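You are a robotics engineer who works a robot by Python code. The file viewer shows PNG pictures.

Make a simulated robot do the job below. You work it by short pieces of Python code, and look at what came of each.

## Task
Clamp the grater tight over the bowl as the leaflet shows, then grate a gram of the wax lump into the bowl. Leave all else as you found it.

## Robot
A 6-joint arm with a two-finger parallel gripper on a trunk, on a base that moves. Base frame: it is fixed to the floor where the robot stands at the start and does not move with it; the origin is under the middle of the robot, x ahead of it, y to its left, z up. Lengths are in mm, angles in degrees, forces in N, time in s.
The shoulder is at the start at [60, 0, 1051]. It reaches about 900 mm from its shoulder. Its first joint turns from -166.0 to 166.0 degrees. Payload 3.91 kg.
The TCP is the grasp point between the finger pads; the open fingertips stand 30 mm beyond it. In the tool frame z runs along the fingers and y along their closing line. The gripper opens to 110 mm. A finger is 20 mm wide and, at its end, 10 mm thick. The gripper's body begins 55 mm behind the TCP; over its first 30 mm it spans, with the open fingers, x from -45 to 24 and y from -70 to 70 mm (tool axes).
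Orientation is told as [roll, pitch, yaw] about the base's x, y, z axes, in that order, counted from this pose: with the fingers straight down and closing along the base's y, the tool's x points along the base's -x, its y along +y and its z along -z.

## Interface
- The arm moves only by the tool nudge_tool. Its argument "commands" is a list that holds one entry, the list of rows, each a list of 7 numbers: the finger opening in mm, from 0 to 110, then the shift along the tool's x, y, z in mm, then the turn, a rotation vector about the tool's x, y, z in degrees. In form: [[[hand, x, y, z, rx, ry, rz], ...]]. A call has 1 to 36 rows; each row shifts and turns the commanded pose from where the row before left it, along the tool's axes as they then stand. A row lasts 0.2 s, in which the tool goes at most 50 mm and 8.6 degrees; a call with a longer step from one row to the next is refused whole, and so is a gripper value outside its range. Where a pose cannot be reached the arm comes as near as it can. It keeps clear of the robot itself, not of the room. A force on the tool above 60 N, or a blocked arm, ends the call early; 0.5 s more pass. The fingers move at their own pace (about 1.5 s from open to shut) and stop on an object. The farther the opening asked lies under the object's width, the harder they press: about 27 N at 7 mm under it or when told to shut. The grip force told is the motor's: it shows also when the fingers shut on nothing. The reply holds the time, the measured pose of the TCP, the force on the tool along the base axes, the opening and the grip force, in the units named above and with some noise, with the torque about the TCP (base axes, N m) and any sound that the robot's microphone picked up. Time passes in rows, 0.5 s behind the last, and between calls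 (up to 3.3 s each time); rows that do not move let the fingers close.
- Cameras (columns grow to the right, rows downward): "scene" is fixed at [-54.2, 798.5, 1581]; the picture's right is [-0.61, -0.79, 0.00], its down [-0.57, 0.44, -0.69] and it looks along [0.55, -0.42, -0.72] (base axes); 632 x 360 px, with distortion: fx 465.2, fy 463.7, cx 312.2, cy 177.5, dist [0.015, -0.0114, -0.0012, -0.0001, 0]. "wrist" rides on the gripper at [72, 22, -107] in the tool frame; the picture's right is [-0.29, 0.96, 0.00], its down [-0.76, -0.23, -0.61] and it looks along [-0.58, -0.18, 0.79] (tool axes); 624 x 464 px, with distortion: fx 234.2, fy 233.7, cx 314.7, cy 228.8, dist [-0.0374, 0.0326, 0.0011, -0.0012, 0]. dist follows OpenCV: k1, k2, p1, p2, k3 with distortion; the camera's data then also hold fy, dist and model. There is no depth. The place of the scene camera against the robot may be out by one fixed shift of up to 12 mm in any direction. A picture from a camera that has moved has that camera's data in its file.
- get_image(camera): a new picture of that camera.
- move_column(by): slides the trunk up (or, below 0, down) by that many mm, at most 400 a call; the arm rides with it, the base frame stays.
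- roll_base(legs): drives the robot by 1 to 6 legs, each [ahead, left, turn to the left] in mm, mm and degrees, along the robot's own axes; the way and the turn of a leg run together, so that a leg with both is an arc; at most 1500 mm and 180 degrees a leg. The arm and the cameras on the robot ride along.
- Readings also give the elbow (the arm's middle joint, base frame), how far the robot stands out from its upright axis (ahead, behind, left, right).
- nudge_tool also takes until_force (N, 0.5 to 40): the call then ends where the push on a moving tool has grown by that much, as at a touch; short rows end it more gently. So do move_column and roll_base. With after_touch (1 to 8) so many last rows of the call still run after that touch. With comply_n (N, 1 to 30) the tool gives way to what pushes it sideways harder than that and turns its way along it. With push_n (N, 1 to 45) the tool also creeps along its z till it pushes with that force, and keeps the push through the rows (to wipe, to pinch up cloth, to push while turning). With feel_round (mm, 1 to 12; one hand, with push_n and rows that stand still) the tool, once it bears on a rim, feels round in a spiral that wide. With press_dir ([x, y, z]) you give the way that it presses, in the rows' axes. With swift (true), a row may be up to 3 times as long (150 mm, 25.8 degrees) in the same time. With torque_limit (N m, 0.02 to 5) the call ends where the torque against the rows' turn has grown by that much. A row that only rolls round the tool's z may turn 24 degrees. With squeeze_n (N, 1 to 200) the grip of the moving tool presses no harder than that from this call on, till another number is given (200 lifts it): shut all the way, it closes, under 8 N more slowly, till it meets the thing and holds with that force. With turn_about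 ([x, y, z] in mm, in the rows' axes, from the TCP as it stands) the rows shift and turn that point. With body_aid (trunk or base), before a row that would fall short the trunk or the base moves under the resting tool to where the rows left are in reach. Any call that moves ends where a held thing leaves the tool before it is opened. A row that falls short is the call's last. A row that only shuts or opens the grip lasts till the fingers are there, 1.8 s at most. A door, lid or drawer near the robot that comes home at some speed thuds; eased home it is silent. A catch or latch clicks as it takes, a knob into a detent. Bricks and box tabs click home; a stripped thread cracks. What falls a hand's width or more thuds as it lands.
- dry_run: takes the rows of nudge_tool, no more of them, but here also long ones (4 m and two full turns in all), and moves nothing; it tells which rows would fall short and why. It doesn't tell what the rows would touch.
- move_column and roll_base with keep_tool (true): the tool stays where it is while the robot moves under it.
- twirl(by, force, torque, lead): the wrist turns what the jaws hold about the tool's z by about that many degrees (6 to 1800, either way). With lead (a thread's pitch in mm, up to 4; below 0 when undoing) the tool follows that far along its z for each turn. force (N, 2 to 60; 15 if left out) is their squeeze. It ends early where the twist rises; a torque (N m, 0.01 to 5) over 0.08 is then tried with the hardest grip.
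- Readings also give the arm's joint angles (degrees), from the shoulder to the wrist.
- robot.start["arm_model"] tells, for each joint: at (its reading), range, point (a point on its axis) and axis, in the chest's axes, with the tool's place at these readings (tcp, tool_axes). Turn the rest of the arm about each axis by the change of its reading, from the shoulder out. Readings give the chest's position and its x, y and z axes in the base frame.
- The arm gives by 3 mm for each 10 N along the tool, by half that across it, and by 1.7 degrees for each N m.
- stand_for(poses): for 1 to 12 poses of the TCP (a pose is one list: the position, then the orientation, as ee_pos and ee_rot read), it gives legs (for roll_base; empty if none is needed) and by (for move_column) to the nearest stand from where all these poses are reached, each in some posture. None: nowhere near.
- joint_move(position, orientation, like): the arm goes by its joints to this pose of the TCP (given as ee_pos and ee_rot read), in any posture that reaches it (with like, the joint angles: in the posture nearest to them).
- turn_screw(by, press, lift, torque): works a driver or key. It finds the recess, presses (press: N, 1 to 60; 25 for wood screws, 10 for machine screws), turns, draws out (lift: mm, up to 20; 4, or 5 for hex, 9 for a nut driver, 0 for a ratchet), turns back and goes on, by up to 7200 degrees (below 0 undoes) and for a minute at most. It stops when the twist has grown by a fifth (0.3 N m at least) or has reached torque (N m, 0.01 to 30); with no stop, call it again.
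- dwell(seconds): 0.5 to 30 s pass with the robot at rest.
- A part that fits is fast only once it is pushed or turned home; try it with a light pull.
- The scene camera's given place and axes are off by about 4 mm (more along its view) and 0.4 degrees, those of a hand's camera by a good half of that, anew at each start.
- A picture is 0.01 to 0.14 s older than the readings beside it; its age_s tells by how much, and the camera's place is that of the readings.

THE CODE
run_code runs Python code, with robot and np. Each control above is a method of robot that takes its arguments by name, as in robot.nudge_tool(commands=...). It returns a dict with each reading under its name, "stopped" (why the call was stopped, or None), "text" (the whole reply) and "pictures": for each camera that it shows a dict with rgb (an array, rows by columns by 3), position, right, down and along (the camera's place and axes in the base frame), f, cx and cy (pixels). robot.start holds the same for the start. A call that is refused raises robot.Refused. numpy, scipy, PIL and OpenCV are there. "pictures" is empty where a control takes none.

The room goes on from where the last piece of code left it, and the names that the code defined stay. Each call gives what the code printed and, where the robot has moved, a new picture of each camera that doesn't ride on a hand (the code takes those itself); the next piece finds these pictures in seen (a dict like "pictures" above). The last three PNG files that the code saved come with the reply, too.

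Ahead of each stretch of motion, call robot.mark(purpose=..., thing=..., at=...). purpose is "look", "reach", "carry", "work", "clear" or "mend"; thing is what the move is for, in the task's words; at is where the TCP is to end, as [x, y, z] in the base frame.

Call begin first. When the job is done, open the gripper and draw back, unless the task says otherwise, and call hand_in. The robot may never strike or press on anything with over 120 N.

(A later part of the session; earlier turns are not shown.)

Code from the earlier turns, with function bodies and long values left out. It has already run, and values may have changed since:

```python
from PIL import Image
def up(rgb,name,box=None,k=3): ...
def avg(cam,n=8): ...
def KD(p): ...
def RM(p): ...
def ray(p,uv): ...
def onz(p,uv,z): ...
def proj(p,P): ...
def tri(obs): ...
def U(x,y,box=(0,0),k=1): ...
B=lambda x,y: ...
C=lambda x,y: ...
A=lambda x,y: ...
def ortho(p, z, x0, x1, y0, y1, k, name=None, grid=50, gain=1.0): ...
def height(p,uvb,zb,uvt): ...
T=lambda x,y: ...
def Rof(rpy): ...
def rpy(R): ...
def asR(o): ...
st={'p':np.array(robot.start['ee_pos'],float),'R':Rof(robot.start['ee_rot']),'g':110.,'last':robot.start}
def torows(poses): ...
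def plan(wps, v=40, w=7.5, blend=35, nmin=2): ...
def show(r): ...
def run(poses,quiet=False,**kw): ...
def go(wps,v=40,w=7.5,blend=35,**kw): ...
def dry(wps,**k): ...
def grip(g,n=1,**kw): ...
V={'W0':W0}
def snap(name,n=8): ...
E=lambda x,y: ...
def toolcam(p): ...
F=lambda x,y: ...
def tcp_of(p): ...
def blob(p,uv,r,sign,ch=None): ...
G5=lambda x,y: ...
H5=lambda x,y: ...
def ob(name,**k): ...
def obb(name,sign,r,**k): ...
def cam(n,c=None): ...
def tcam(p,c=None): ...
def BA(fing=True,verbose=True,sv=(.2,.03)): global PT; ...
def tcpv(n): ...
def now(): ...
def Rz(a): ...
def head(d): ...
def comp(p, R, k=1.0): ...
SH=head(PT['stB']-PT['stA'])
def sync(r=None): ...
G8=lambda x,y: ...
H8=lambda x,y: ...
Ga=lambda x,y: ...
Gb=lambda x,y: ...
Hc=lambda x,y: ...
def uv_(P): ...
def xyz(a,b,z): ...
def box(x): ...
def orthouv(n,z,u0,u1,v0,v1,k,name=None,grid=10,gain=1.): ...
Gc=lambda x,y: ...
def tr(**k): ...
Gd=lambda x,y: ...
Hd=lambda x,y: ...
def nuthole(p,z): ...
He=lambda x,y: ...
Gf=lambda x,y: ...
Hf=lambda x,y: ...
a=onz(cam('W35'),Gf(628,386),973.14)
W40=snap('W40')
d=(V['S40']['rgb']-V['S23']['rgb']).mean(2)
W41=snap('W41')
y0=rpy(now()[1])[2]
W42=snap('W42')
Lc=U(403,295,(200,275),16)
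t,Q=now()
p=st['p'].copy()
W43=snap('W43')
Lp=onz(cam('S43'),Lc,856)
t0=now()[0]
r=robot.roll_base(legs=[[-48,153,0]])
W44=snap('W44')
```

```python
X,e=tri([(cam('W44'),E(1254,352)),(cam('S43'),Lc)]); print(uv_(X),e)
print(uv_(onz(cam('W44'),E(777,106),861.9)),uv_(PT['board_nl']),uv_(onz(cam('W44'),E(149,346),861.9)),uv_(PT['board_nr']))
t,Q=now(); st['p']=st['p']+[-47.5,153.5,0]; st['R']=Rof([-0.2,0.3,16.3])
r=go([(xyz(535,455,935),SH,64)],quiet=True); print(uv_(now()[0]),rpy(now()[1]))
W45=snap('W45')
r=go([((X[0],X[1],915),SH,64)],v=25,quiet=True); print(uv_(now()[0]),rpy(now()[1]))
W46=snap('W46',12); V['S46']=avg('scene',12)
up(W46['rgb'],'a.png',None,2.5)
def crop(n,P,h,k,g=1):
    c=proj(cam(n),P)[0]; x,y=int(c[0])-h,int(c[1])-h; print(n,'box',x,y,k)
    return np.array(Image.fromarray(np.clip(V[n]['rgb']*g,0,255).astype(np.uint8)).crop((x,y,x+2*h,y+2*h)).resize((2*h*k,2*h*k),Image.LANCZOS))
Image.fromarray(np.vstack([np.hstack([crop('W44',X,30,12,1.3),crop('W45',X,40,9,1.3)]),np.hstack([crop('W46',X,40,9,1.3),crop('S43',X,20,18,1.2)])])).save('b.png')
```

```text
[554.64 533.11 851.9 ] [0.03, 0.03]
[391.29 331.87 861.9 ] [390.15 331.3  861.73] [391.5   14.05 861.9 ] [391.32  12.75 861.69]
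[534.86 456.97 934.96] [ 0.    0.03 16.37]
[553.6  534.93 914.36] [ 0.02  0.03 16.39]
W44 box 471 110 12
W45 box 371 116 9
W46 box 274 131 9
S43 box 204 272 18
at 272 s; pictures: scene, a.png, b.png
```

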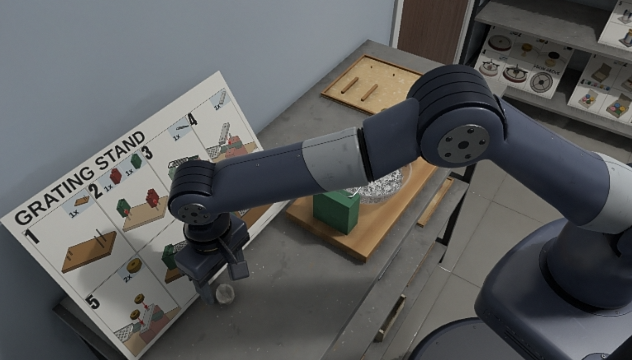

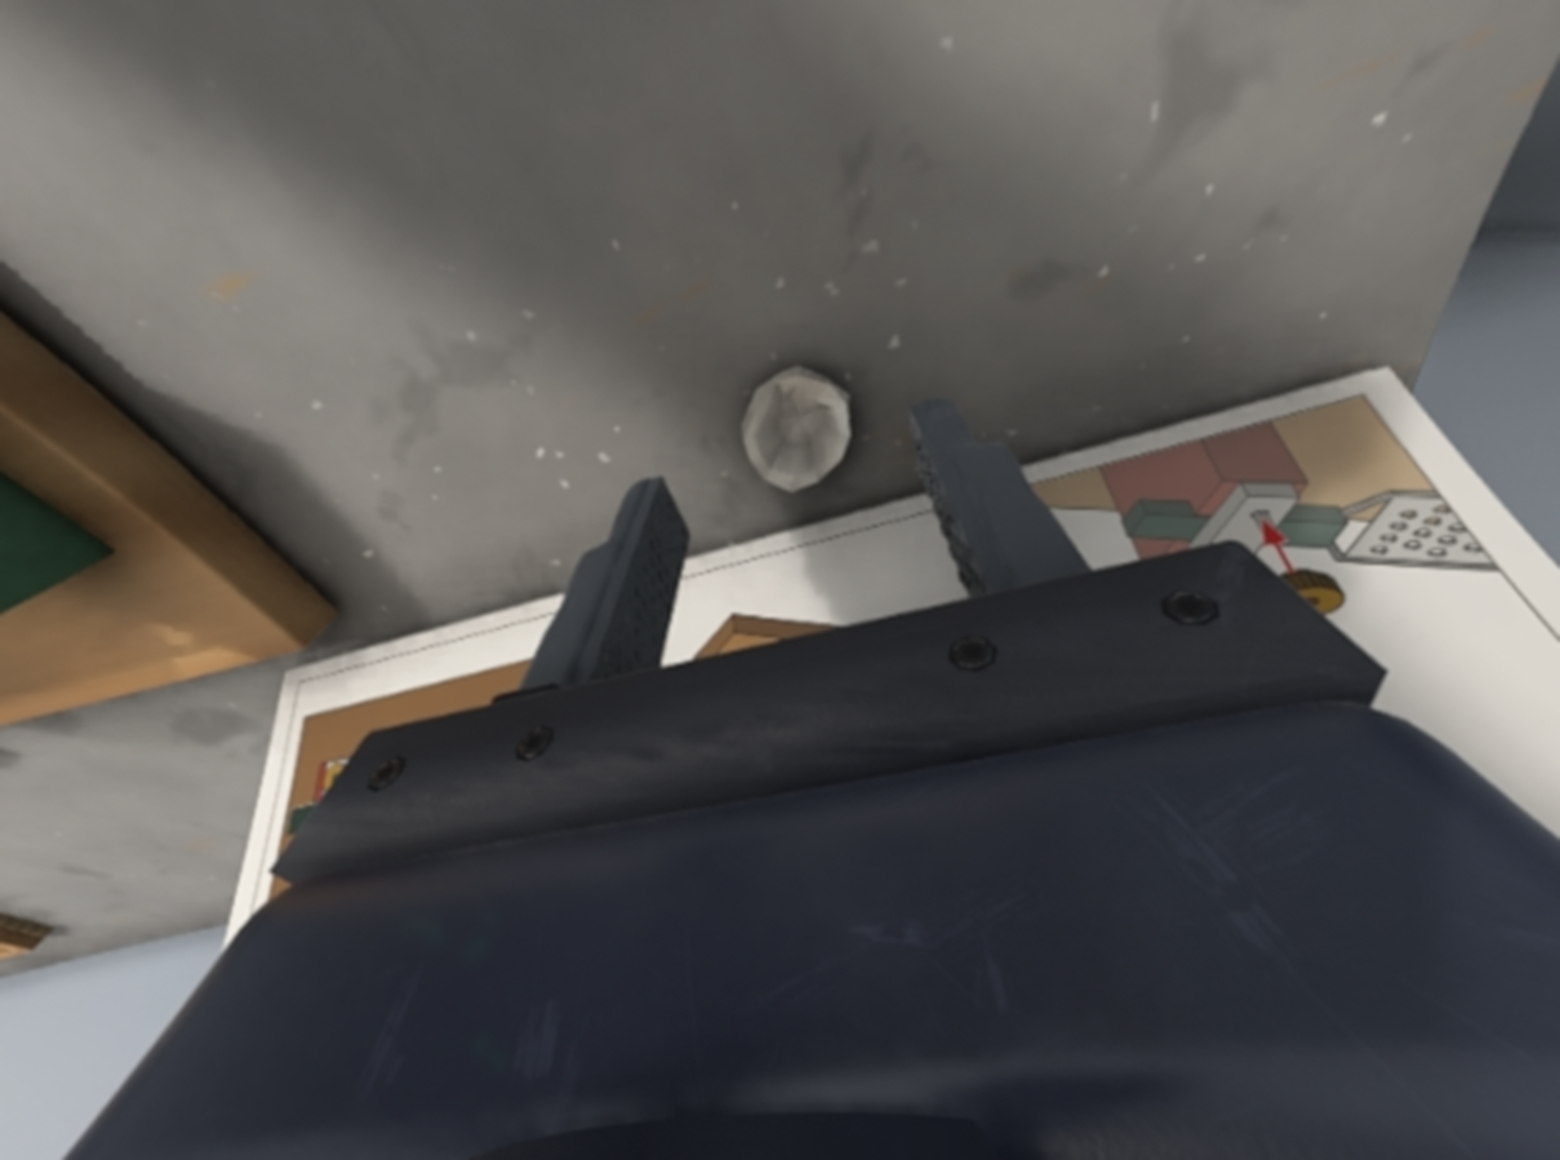

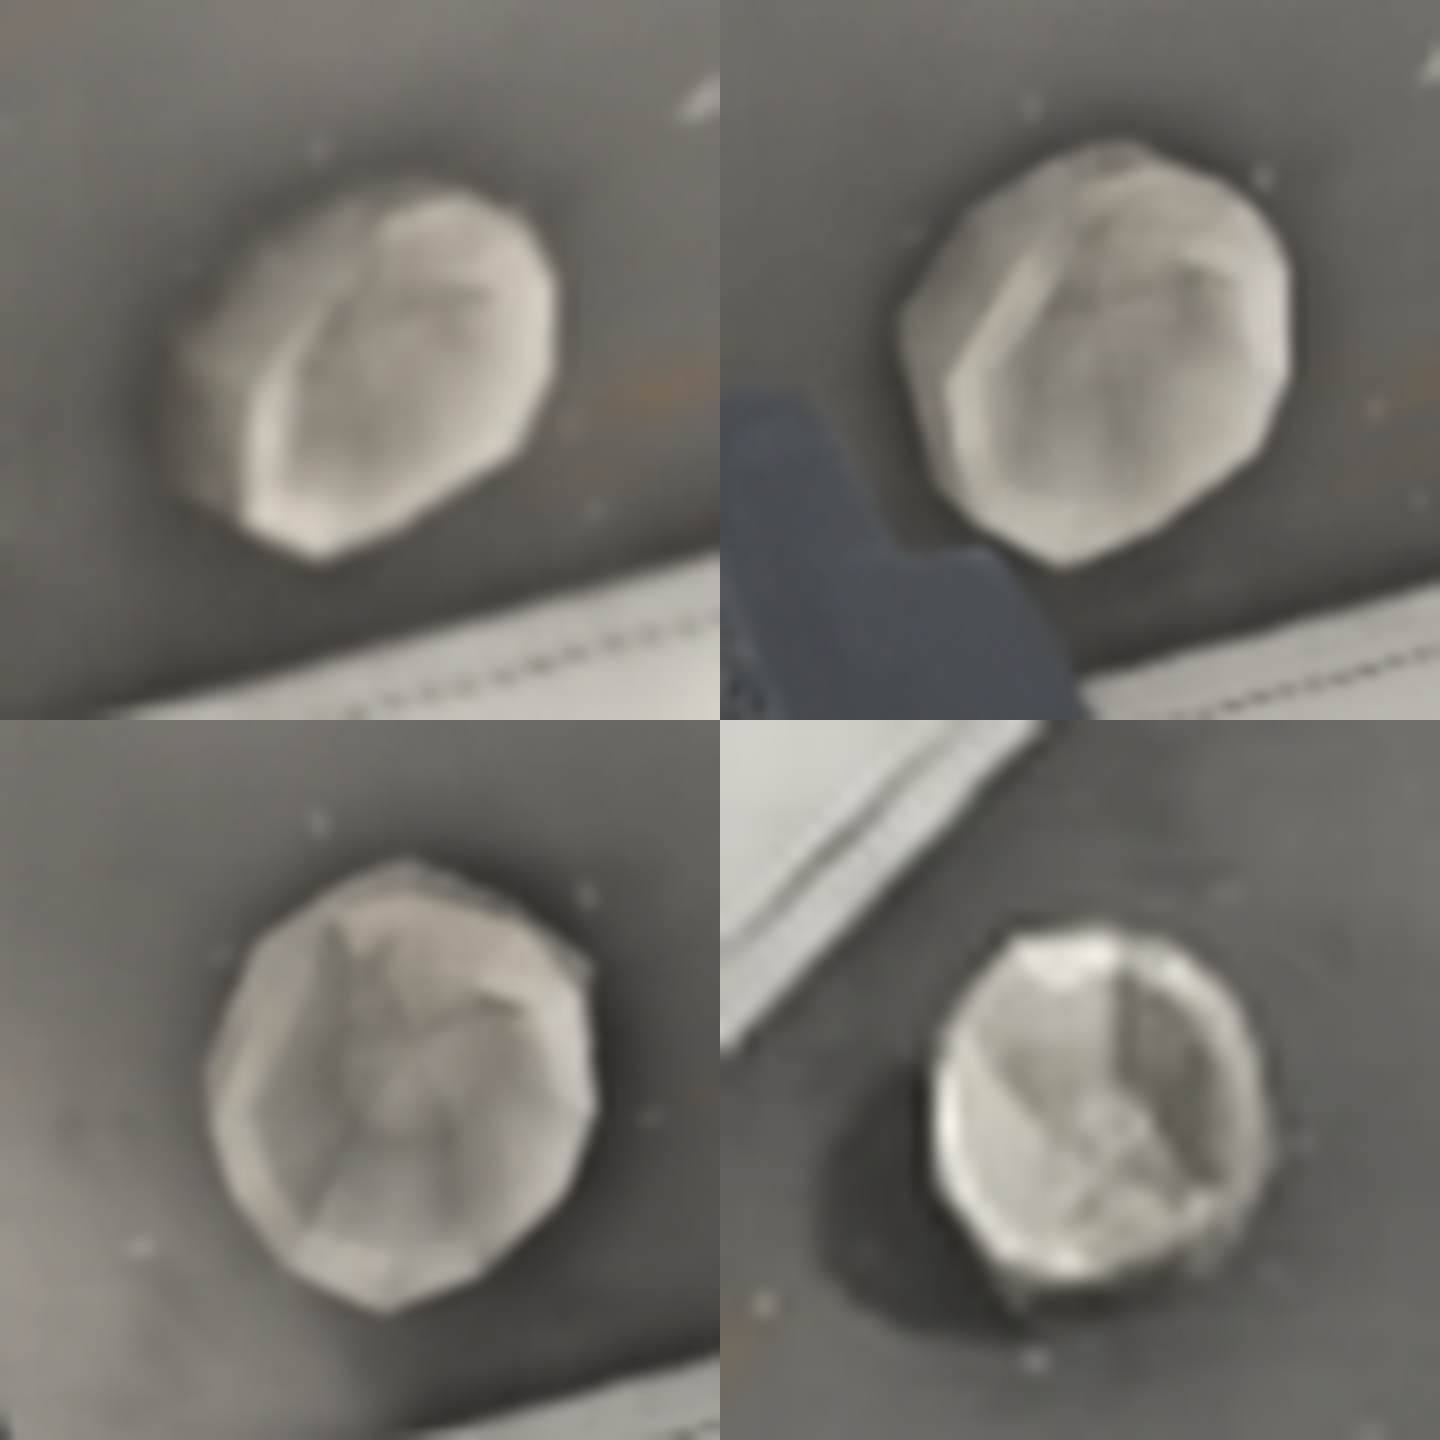

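```python
K44=lambda x,y:U(x,y,(471,110),12); K45=lambda x,y:U(x-720,y,(371,116),9); K46=lambda x,y:U(x,y-720,(274,131),9); KS=lambda x,y:U(x-720,y-720,(204,272),18)
print('far rim',tr(W44=K44(320,565),W45=K45(1065,570),W46=K46(385,1314)))
print('rim2',tr(W44=K44(245,520),W45=K45(965,520),W46=K46(285,1268)))
print('rim3',tr(W44=K44(555,370),W45=K45(1292,375),W46=K46(598,1108)))
print('rim4',tr(W44=K44(518,452),W45=K45(1260,457),W46=K46(563,1200)))
print('base',tr(W44=K44(175,345),W45=K45(897,322),W46=K46(255,945)))
print('speck',tr(W44=K44(318,148),W45=K45(1031,104),W46=K46(318,822)))
print('speck',tr(W44=K44(702,100),W45=K45(1436,65),W46=E(894,341)))
Image.fromarray(np.vstack([np.hstack([orthouv(n,z,525,585,505,565,6,grid=5,gain=1.3) for n in ('W44','W45','W46','S43')]) for z in (858,839)])).save('a.png')
up(W46['rgb'],'b.png',(520,180,624,245),12)
```

```text
far rim (array([573.22, 528.88, 855.73]), [0.33, 0.62, 0.29])
rim2 (array([566.68, 521.25, 853.83]), [0.52, 1.23, 0.85])
rim3 (array([561.  , 551.39, 851.8 ]), [0.67, 0.27, 0.74])
rim4 (array([566.58, 546.74, 855.85]), [0.19, 0.45, 0.63])
base (array([551.04, 522.94, 833.53]), [3.05, 3.16, 5.32])
speck (array([535.77, 534.32, 835.95]), [0.11, 0.62, 0.64])
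speck (array([542.85, 570.75, 835.55]), [0.33, 0.57, 0.32])
at 272 s; pictures: a.png, b.png
```

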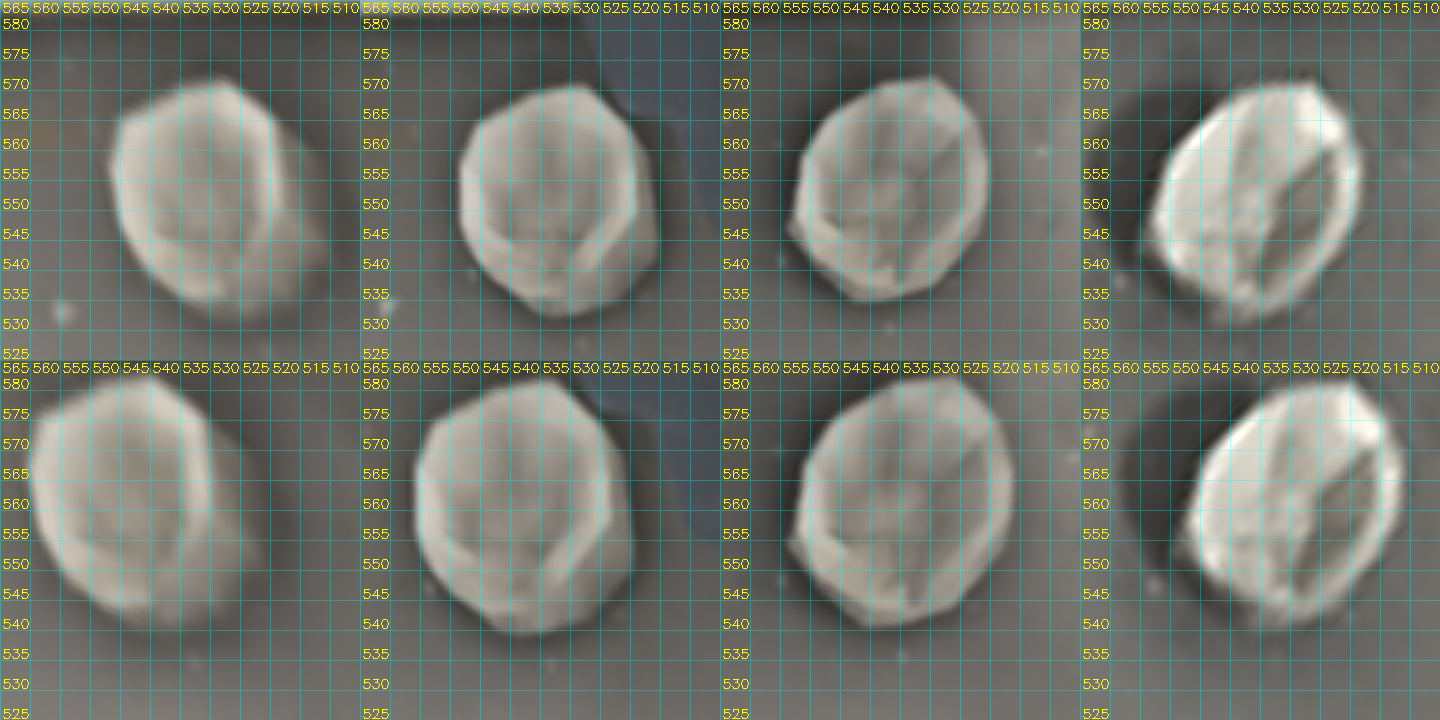

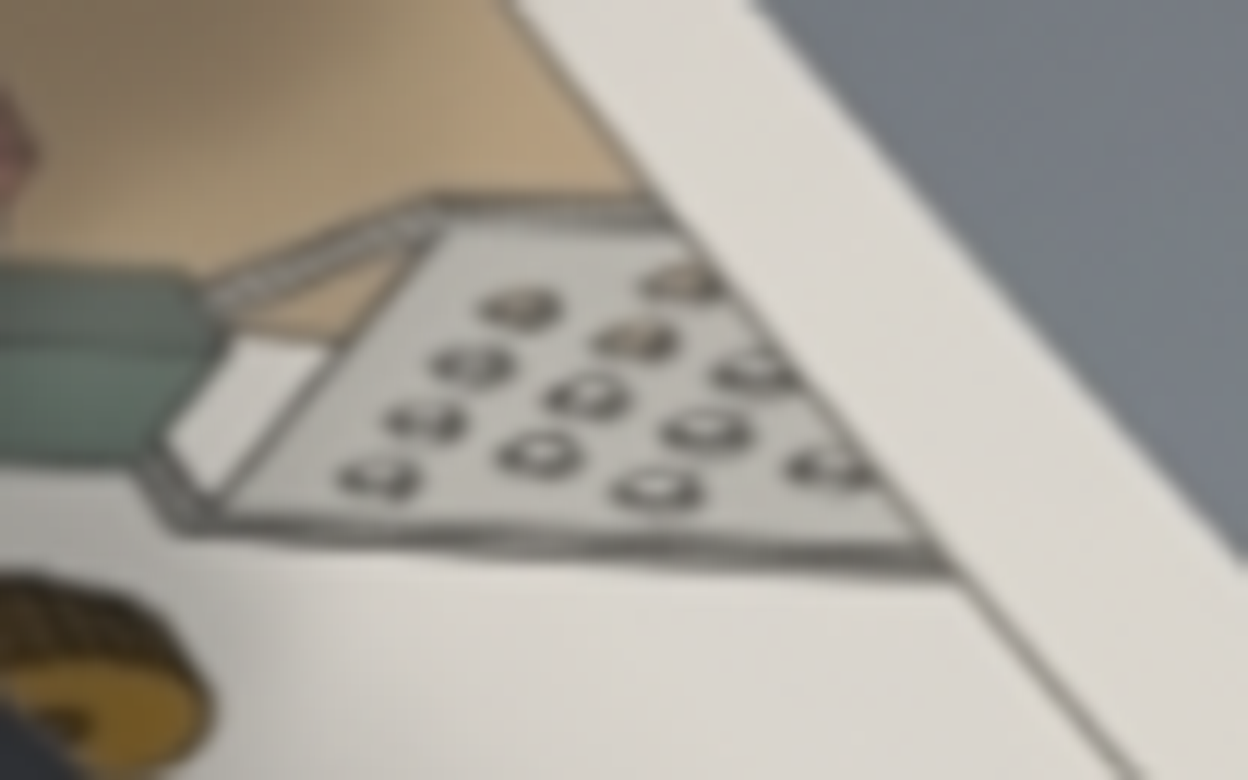

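```python
dq=st['p']-now()[0]; print(uv_(dq))
pL=xyz(555.8,534.2,875.5)
r=go([(pL+[0,0,18],SH,52),(pL,SH,48)],v=13,blend=8,quiet=True); print(uv_(now()[0]),rpy(now()[1]),r['contact_force'])
W47=snap('W47',12); V['S47']=avg('scene',12)
# table height in the tool frame from specks
sp46=[blob(W46,E(*c),3.5,1) for c in [(894,341),(780,283),(604,457),(564,483),(471,335),(317,405),(1104,271),(1209,188),(1200,257),(616,244),(901,282)]]
out=[]
for c in sp46:
    P=onz(cam('W46'),c,838); o={'W46':c}
    for n in ('W44','W45','W47'):
        q=proj(cam(n),P)[0]
        try: o[n]=blob(V[n],q,4,1)
        except Exception: pass
    out.append(o); print([ (tr(**{k:o[k] for k in ks})[0].round(1),max(tr(**{k:o[k] for k in ks})[1])) for ks in (('W44','W47'),('W44','W46'))])
up(W47['rgb']*1.2,'a.png',(230,110,410,270),6)
```

```text
[ 1.04 -1.82  0.64]
[555.38 533.89 873.1 ] [ 0.08 -0.11 16.87] [0.0, 0.1, 0.7]
[(array([541.3, 569.2, 838.4]), 0.31), (array([542.9, 570.9, 836.1]), 0.22)]
[(array([516.1, 541.3, 838.2]), 0.11), (array([517.1, 542.5, 836.4]), 0.18)]
[(array([550.5, 467.9, 837.3]), 0.14), (array([551.4, 468.3, 836.5]), 0.35)]
[(array([555.8, 449.9, 837.1]), 0.19), (array([556.6, 450.1, 836.5]), 0.29)]
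[(array([502.6, 448.8, 837.3]), 0.04), (array([503.1, 449.1, 836.6]), 0.3)]
[(array([506.8, 388.3, 837. ]), 0.02), (array([507.2, 388.3, 836.7]), 0.25)]
[(array([538.4, 627.4, 840.8]), 0.21), (array([540.9, 632.1, 835.9]), 0.17)]
code11:10: RuntimeWarning: invalid value encountered in divide
  bg=np.percentile(I[(d>r)&(d<1.3*r)],75); pk=I[d<r*.7].max(); w=np.clip((I-bg)/(pk-bg)-.3,0,.3)*(d<r)
[(array([nan, nan, nan]), nan), (array([nan, nan, nan]), nan)]
code11:10: RuntimeWarning: divide by zero encountered in divide
  bg=np.percentile(I[(d>r)&(d<1.3*r)],75); pk=I[d<r*.7].max(); w=np.clip((I-bg)/(pk-bg)-.3,0,.3)*(d<r)
[(array([nan, nan, nan]), nan), (array([nan, nan, nan]), nan)]
[(array([493.6, 501.5, 838. ]), 0.03), (array([494.1, 502.1, 836.8]), 0.16)]
[(array([525.4, 573.9, 838.9]), 0.09), (array([526.9, 576. , 836.1]), 0.23)]
at 274 s; pictures: scene, a.png
```

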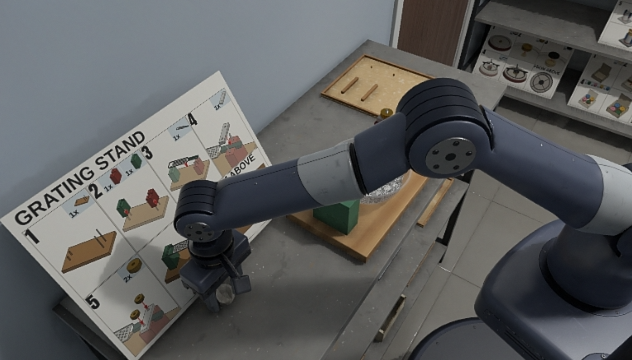

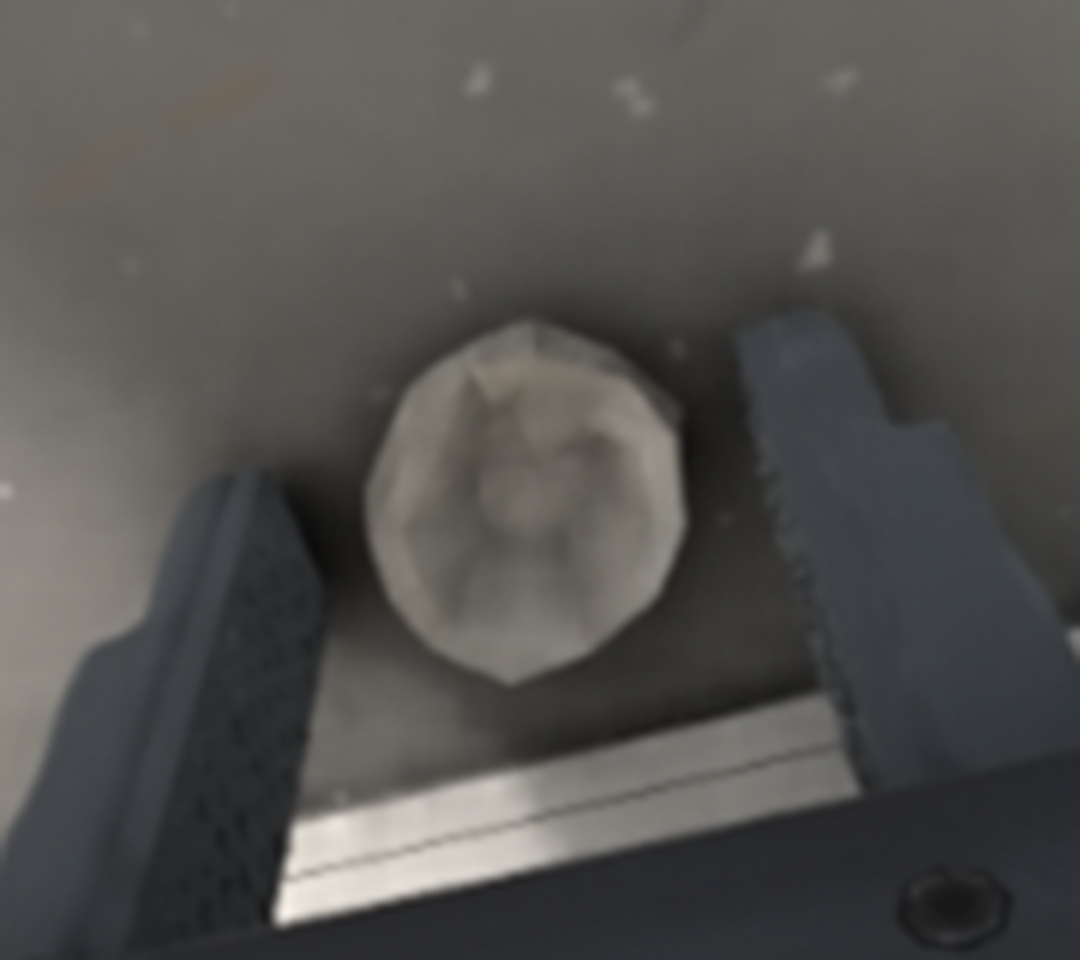

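```python
p=st['p']+[0,0,2]
r=run([(p,st['R'],44),(p,st['R'],40),(p,st['R'],10)],quiet=True); print(r['opening'],r['grasp_force'],r['contact_force'],uv_(now()[0]))
W48=snap('W48',12)
if 24<r['opening']<38:
    robot.mark(purpose='carry',thing='wax lump',at=list(xyz(486,155,979)))
    r=go([(p+xyz(-15,-10,110),None,None),(xyz(500,340,1022),None,None),(xyz(486,158,1018),None,None),(xyz(486,155,992),None,None)],blend=40,quiet=True)
    print(r['opening'],r['grasp_force'],r['contact_force'],uv_(now()[0]),rpy(now()[1]))
    W49=snap('W49',16); V['S49']=avg('scene',16)
    up(W49['rgb'],'a.png',None,2.5); up(V['S49']['rgb']*1.4,'c.png',(300,95,430,235),9)
    Image.fromarray(np.hstack([ortho(tcam(w_),20,-30,30,-30,30,12,None,5,1.2) for w_ in (W48,W49)])).save('b.png')
```

```text
33.3 27.3 [-0.2, -0.4, 0.4] [556.62 534.28 877.09]
33.3 27.3 [0.3, 0.2, -0.4] [487.2  155.31 993.76] [ 0.04 -0.06 16.87]
at 278 s; pictures: scene, a.png, c.png, b.png
```

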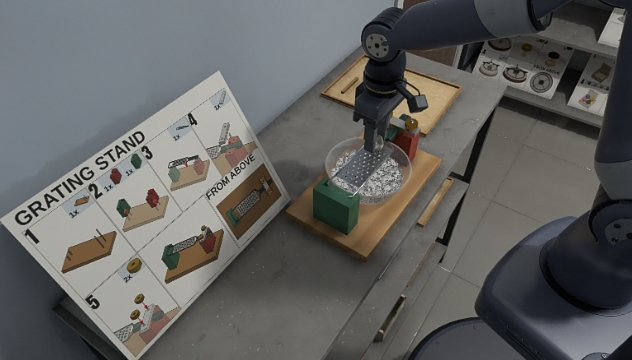

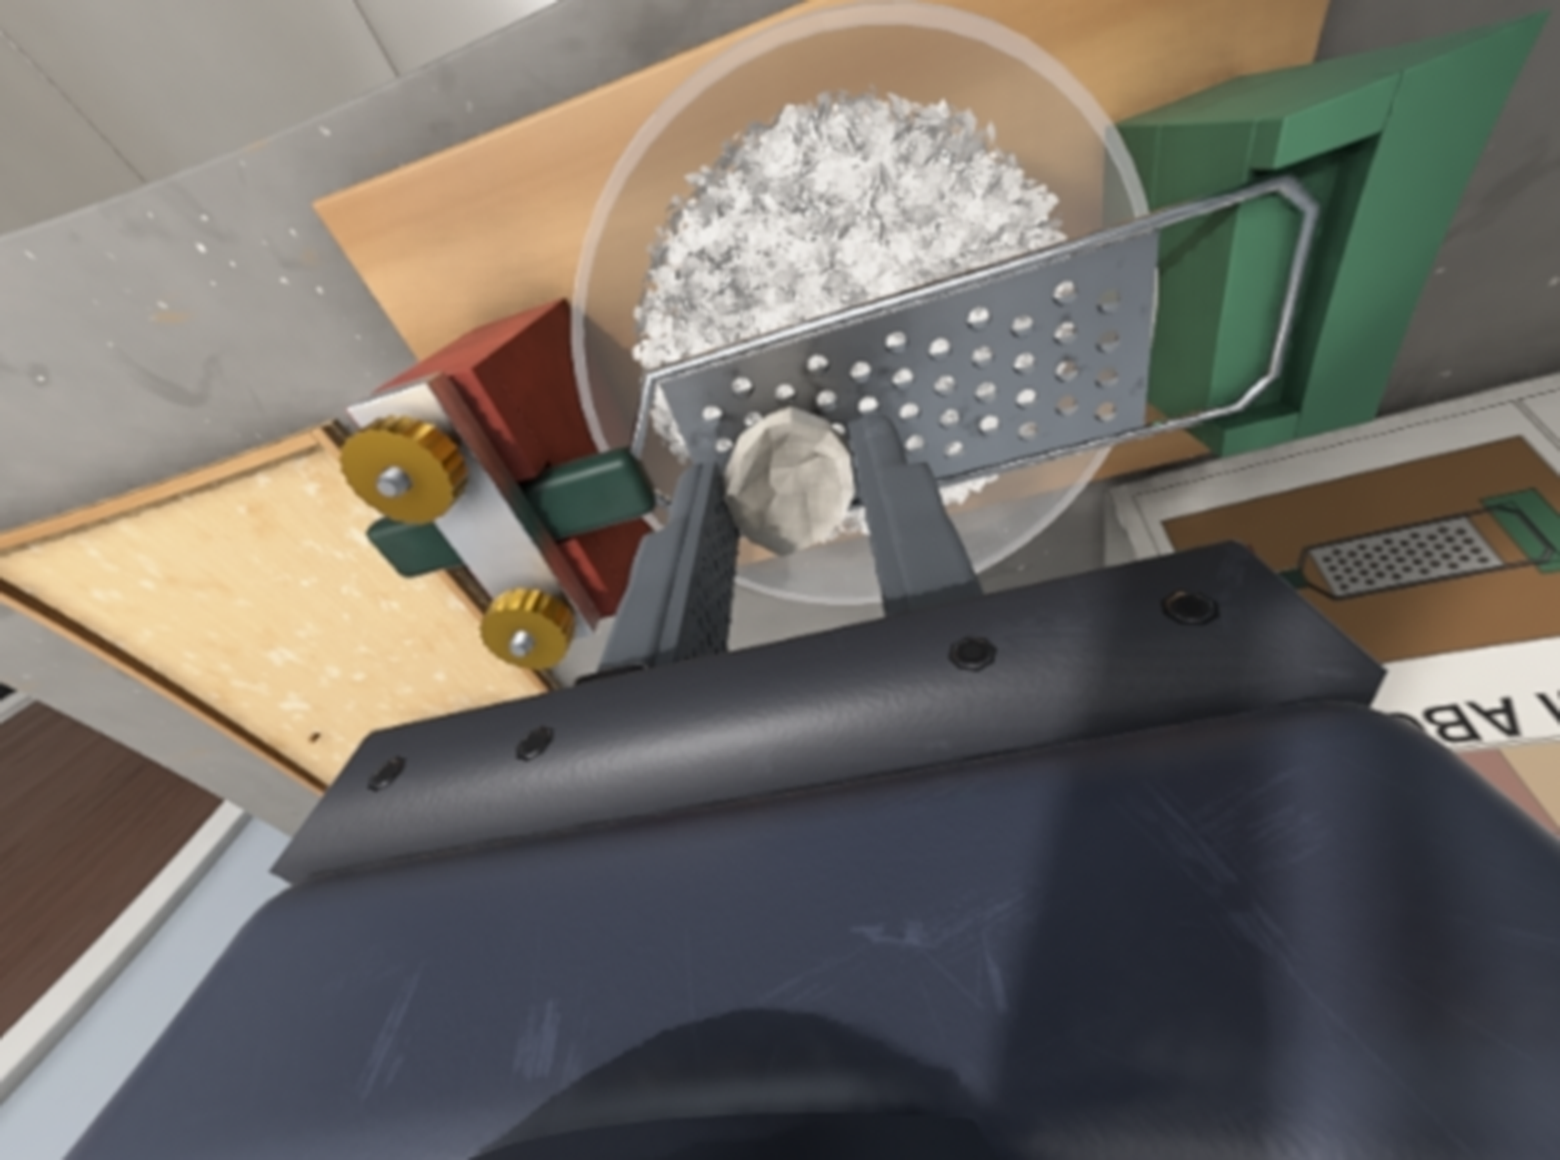

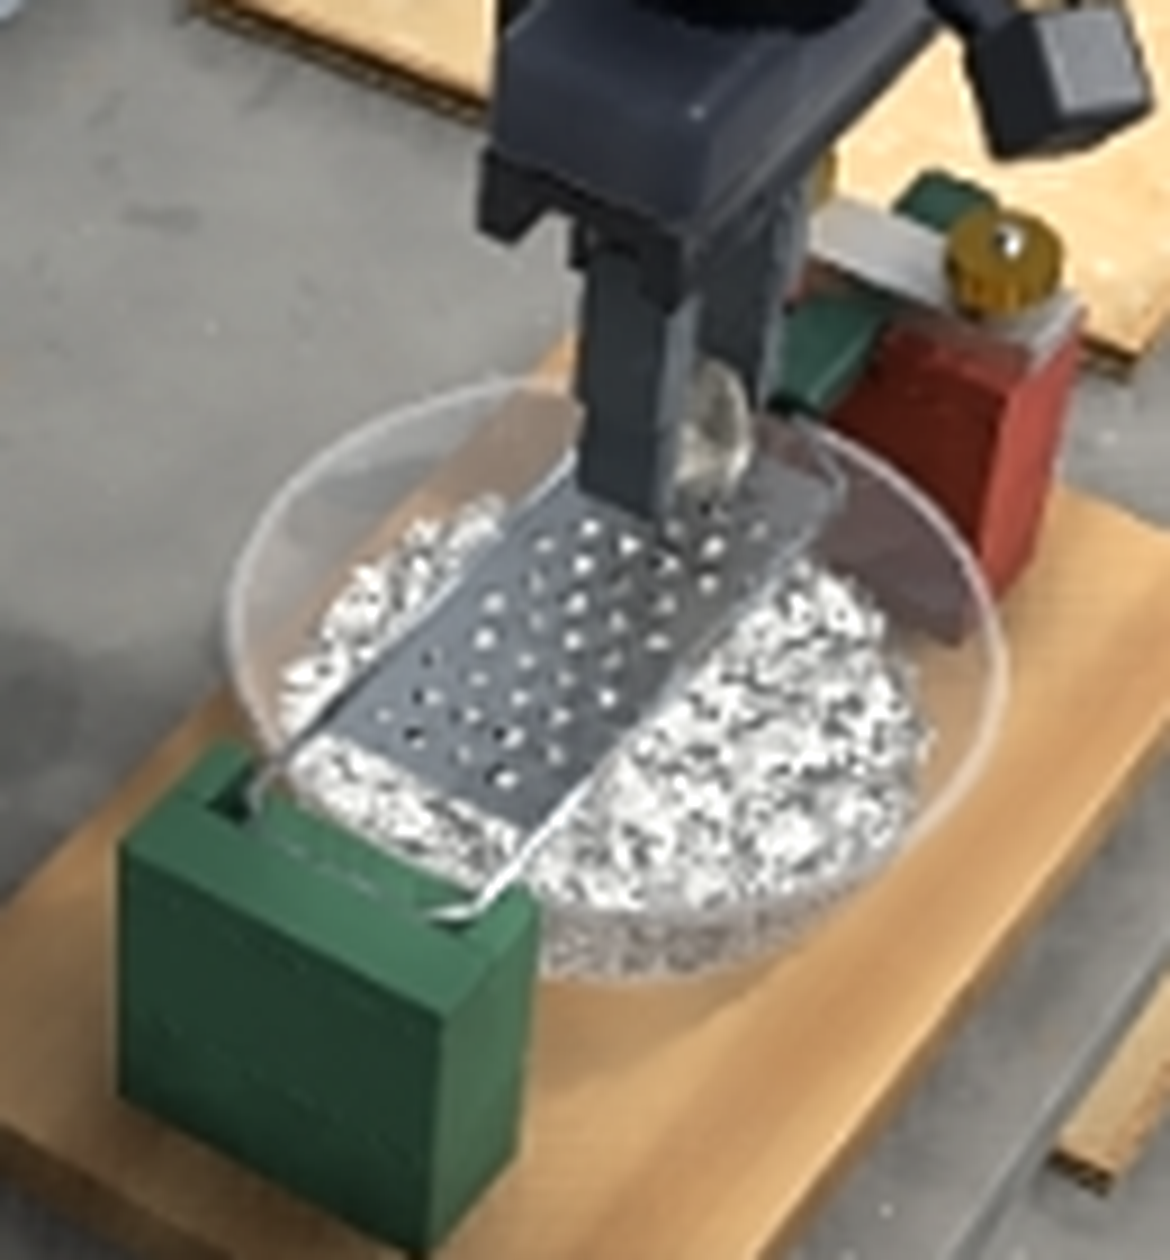

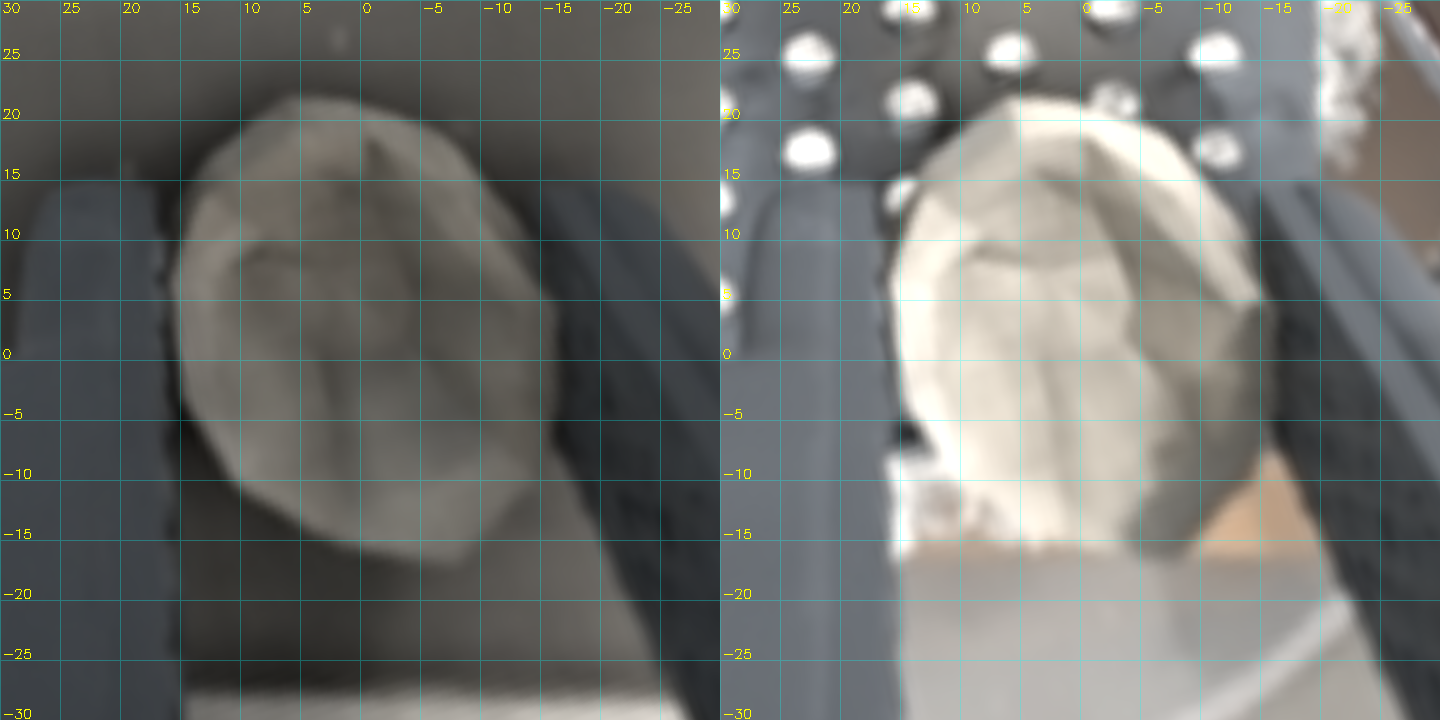

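```python
r=go([(xyz(485.6,154,974),None,None)],v=4,until_force=3,quiet=True); print(r['stopped'],r['contact_force'],uv_(now()[0]))
robot.mark(purpose='work',thing='wax lump',at=list(xyz(486,154,977)))
LOG=[]
def rub(rows,F,name=None):
    r=robot.nudge_tool(commands=[[[10,float(x),float(y),0,0,0,0] for x,y in rows]],push_n=F); st['last']=r
    t,Q=now(); print(r['clock'],'F',uv_(r['contact_force']),'M',uv_(r['moment']),'p',uv_(t),rpy(Q),r['opening'],r['stopped'],[l for l in r['text'].split('\n') if not l.startswith(('clock','ee_','contact','moment','opening','grasp','joint','elbow','trunk','robot x','stands','chest'))])
    LOG.append((rows,F,r['contact_force'],t))
    if name: snap(name,16); V['S'+name[1:]]=avg('scene',12)
    return r
rub([(0,0)]*4,8,'W50')
prof=np.array([8,15,19,18,12.]); 
rub([(0,y) for y in prof],8,'W51')
rub([(0,-y) for y in prof],8,'W52')
up(V['W50']['rgb'],'a.png',(220,20,480,250),5); up(V['W51']['rgb'],'b.png',(170,20,430,250),5); up(V['W52']['rgb'],'c.png',(220,20,480,250),5)
```

```text
stopped in row 7: the force on the tool changed by as much as was asked; the commanded pose now lies on the row's line, as far along as the tool got [-0.1, 0.2, 2.0] [485.39 154.82 978.66]
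281.1 F [-1.04 -0.    9.1 ] M [-0.01  0.06 -0.02] p [485.33 154.83 978.56] [-0.02 -0.12 16.71] 32.7 None ['mean force: [-0.54, 0.0, 6.99]']
282.6 F [ 0.34 -2.71  7.6 ] M [-0.09  0.08  0.02] p [485.99 227.07 979.5 ] [-0.11 -0.05 16.79] 32.7 None []
284.1 F [0.33 2.51 7.5 ] M [ 0.15  0.05 -0.02] p [486.46 155.83 979.75] [ 0.33 -0.06 16.71] 32.9 None []
at 284 s; pictures: scene, a.png, b.png, c.png
```

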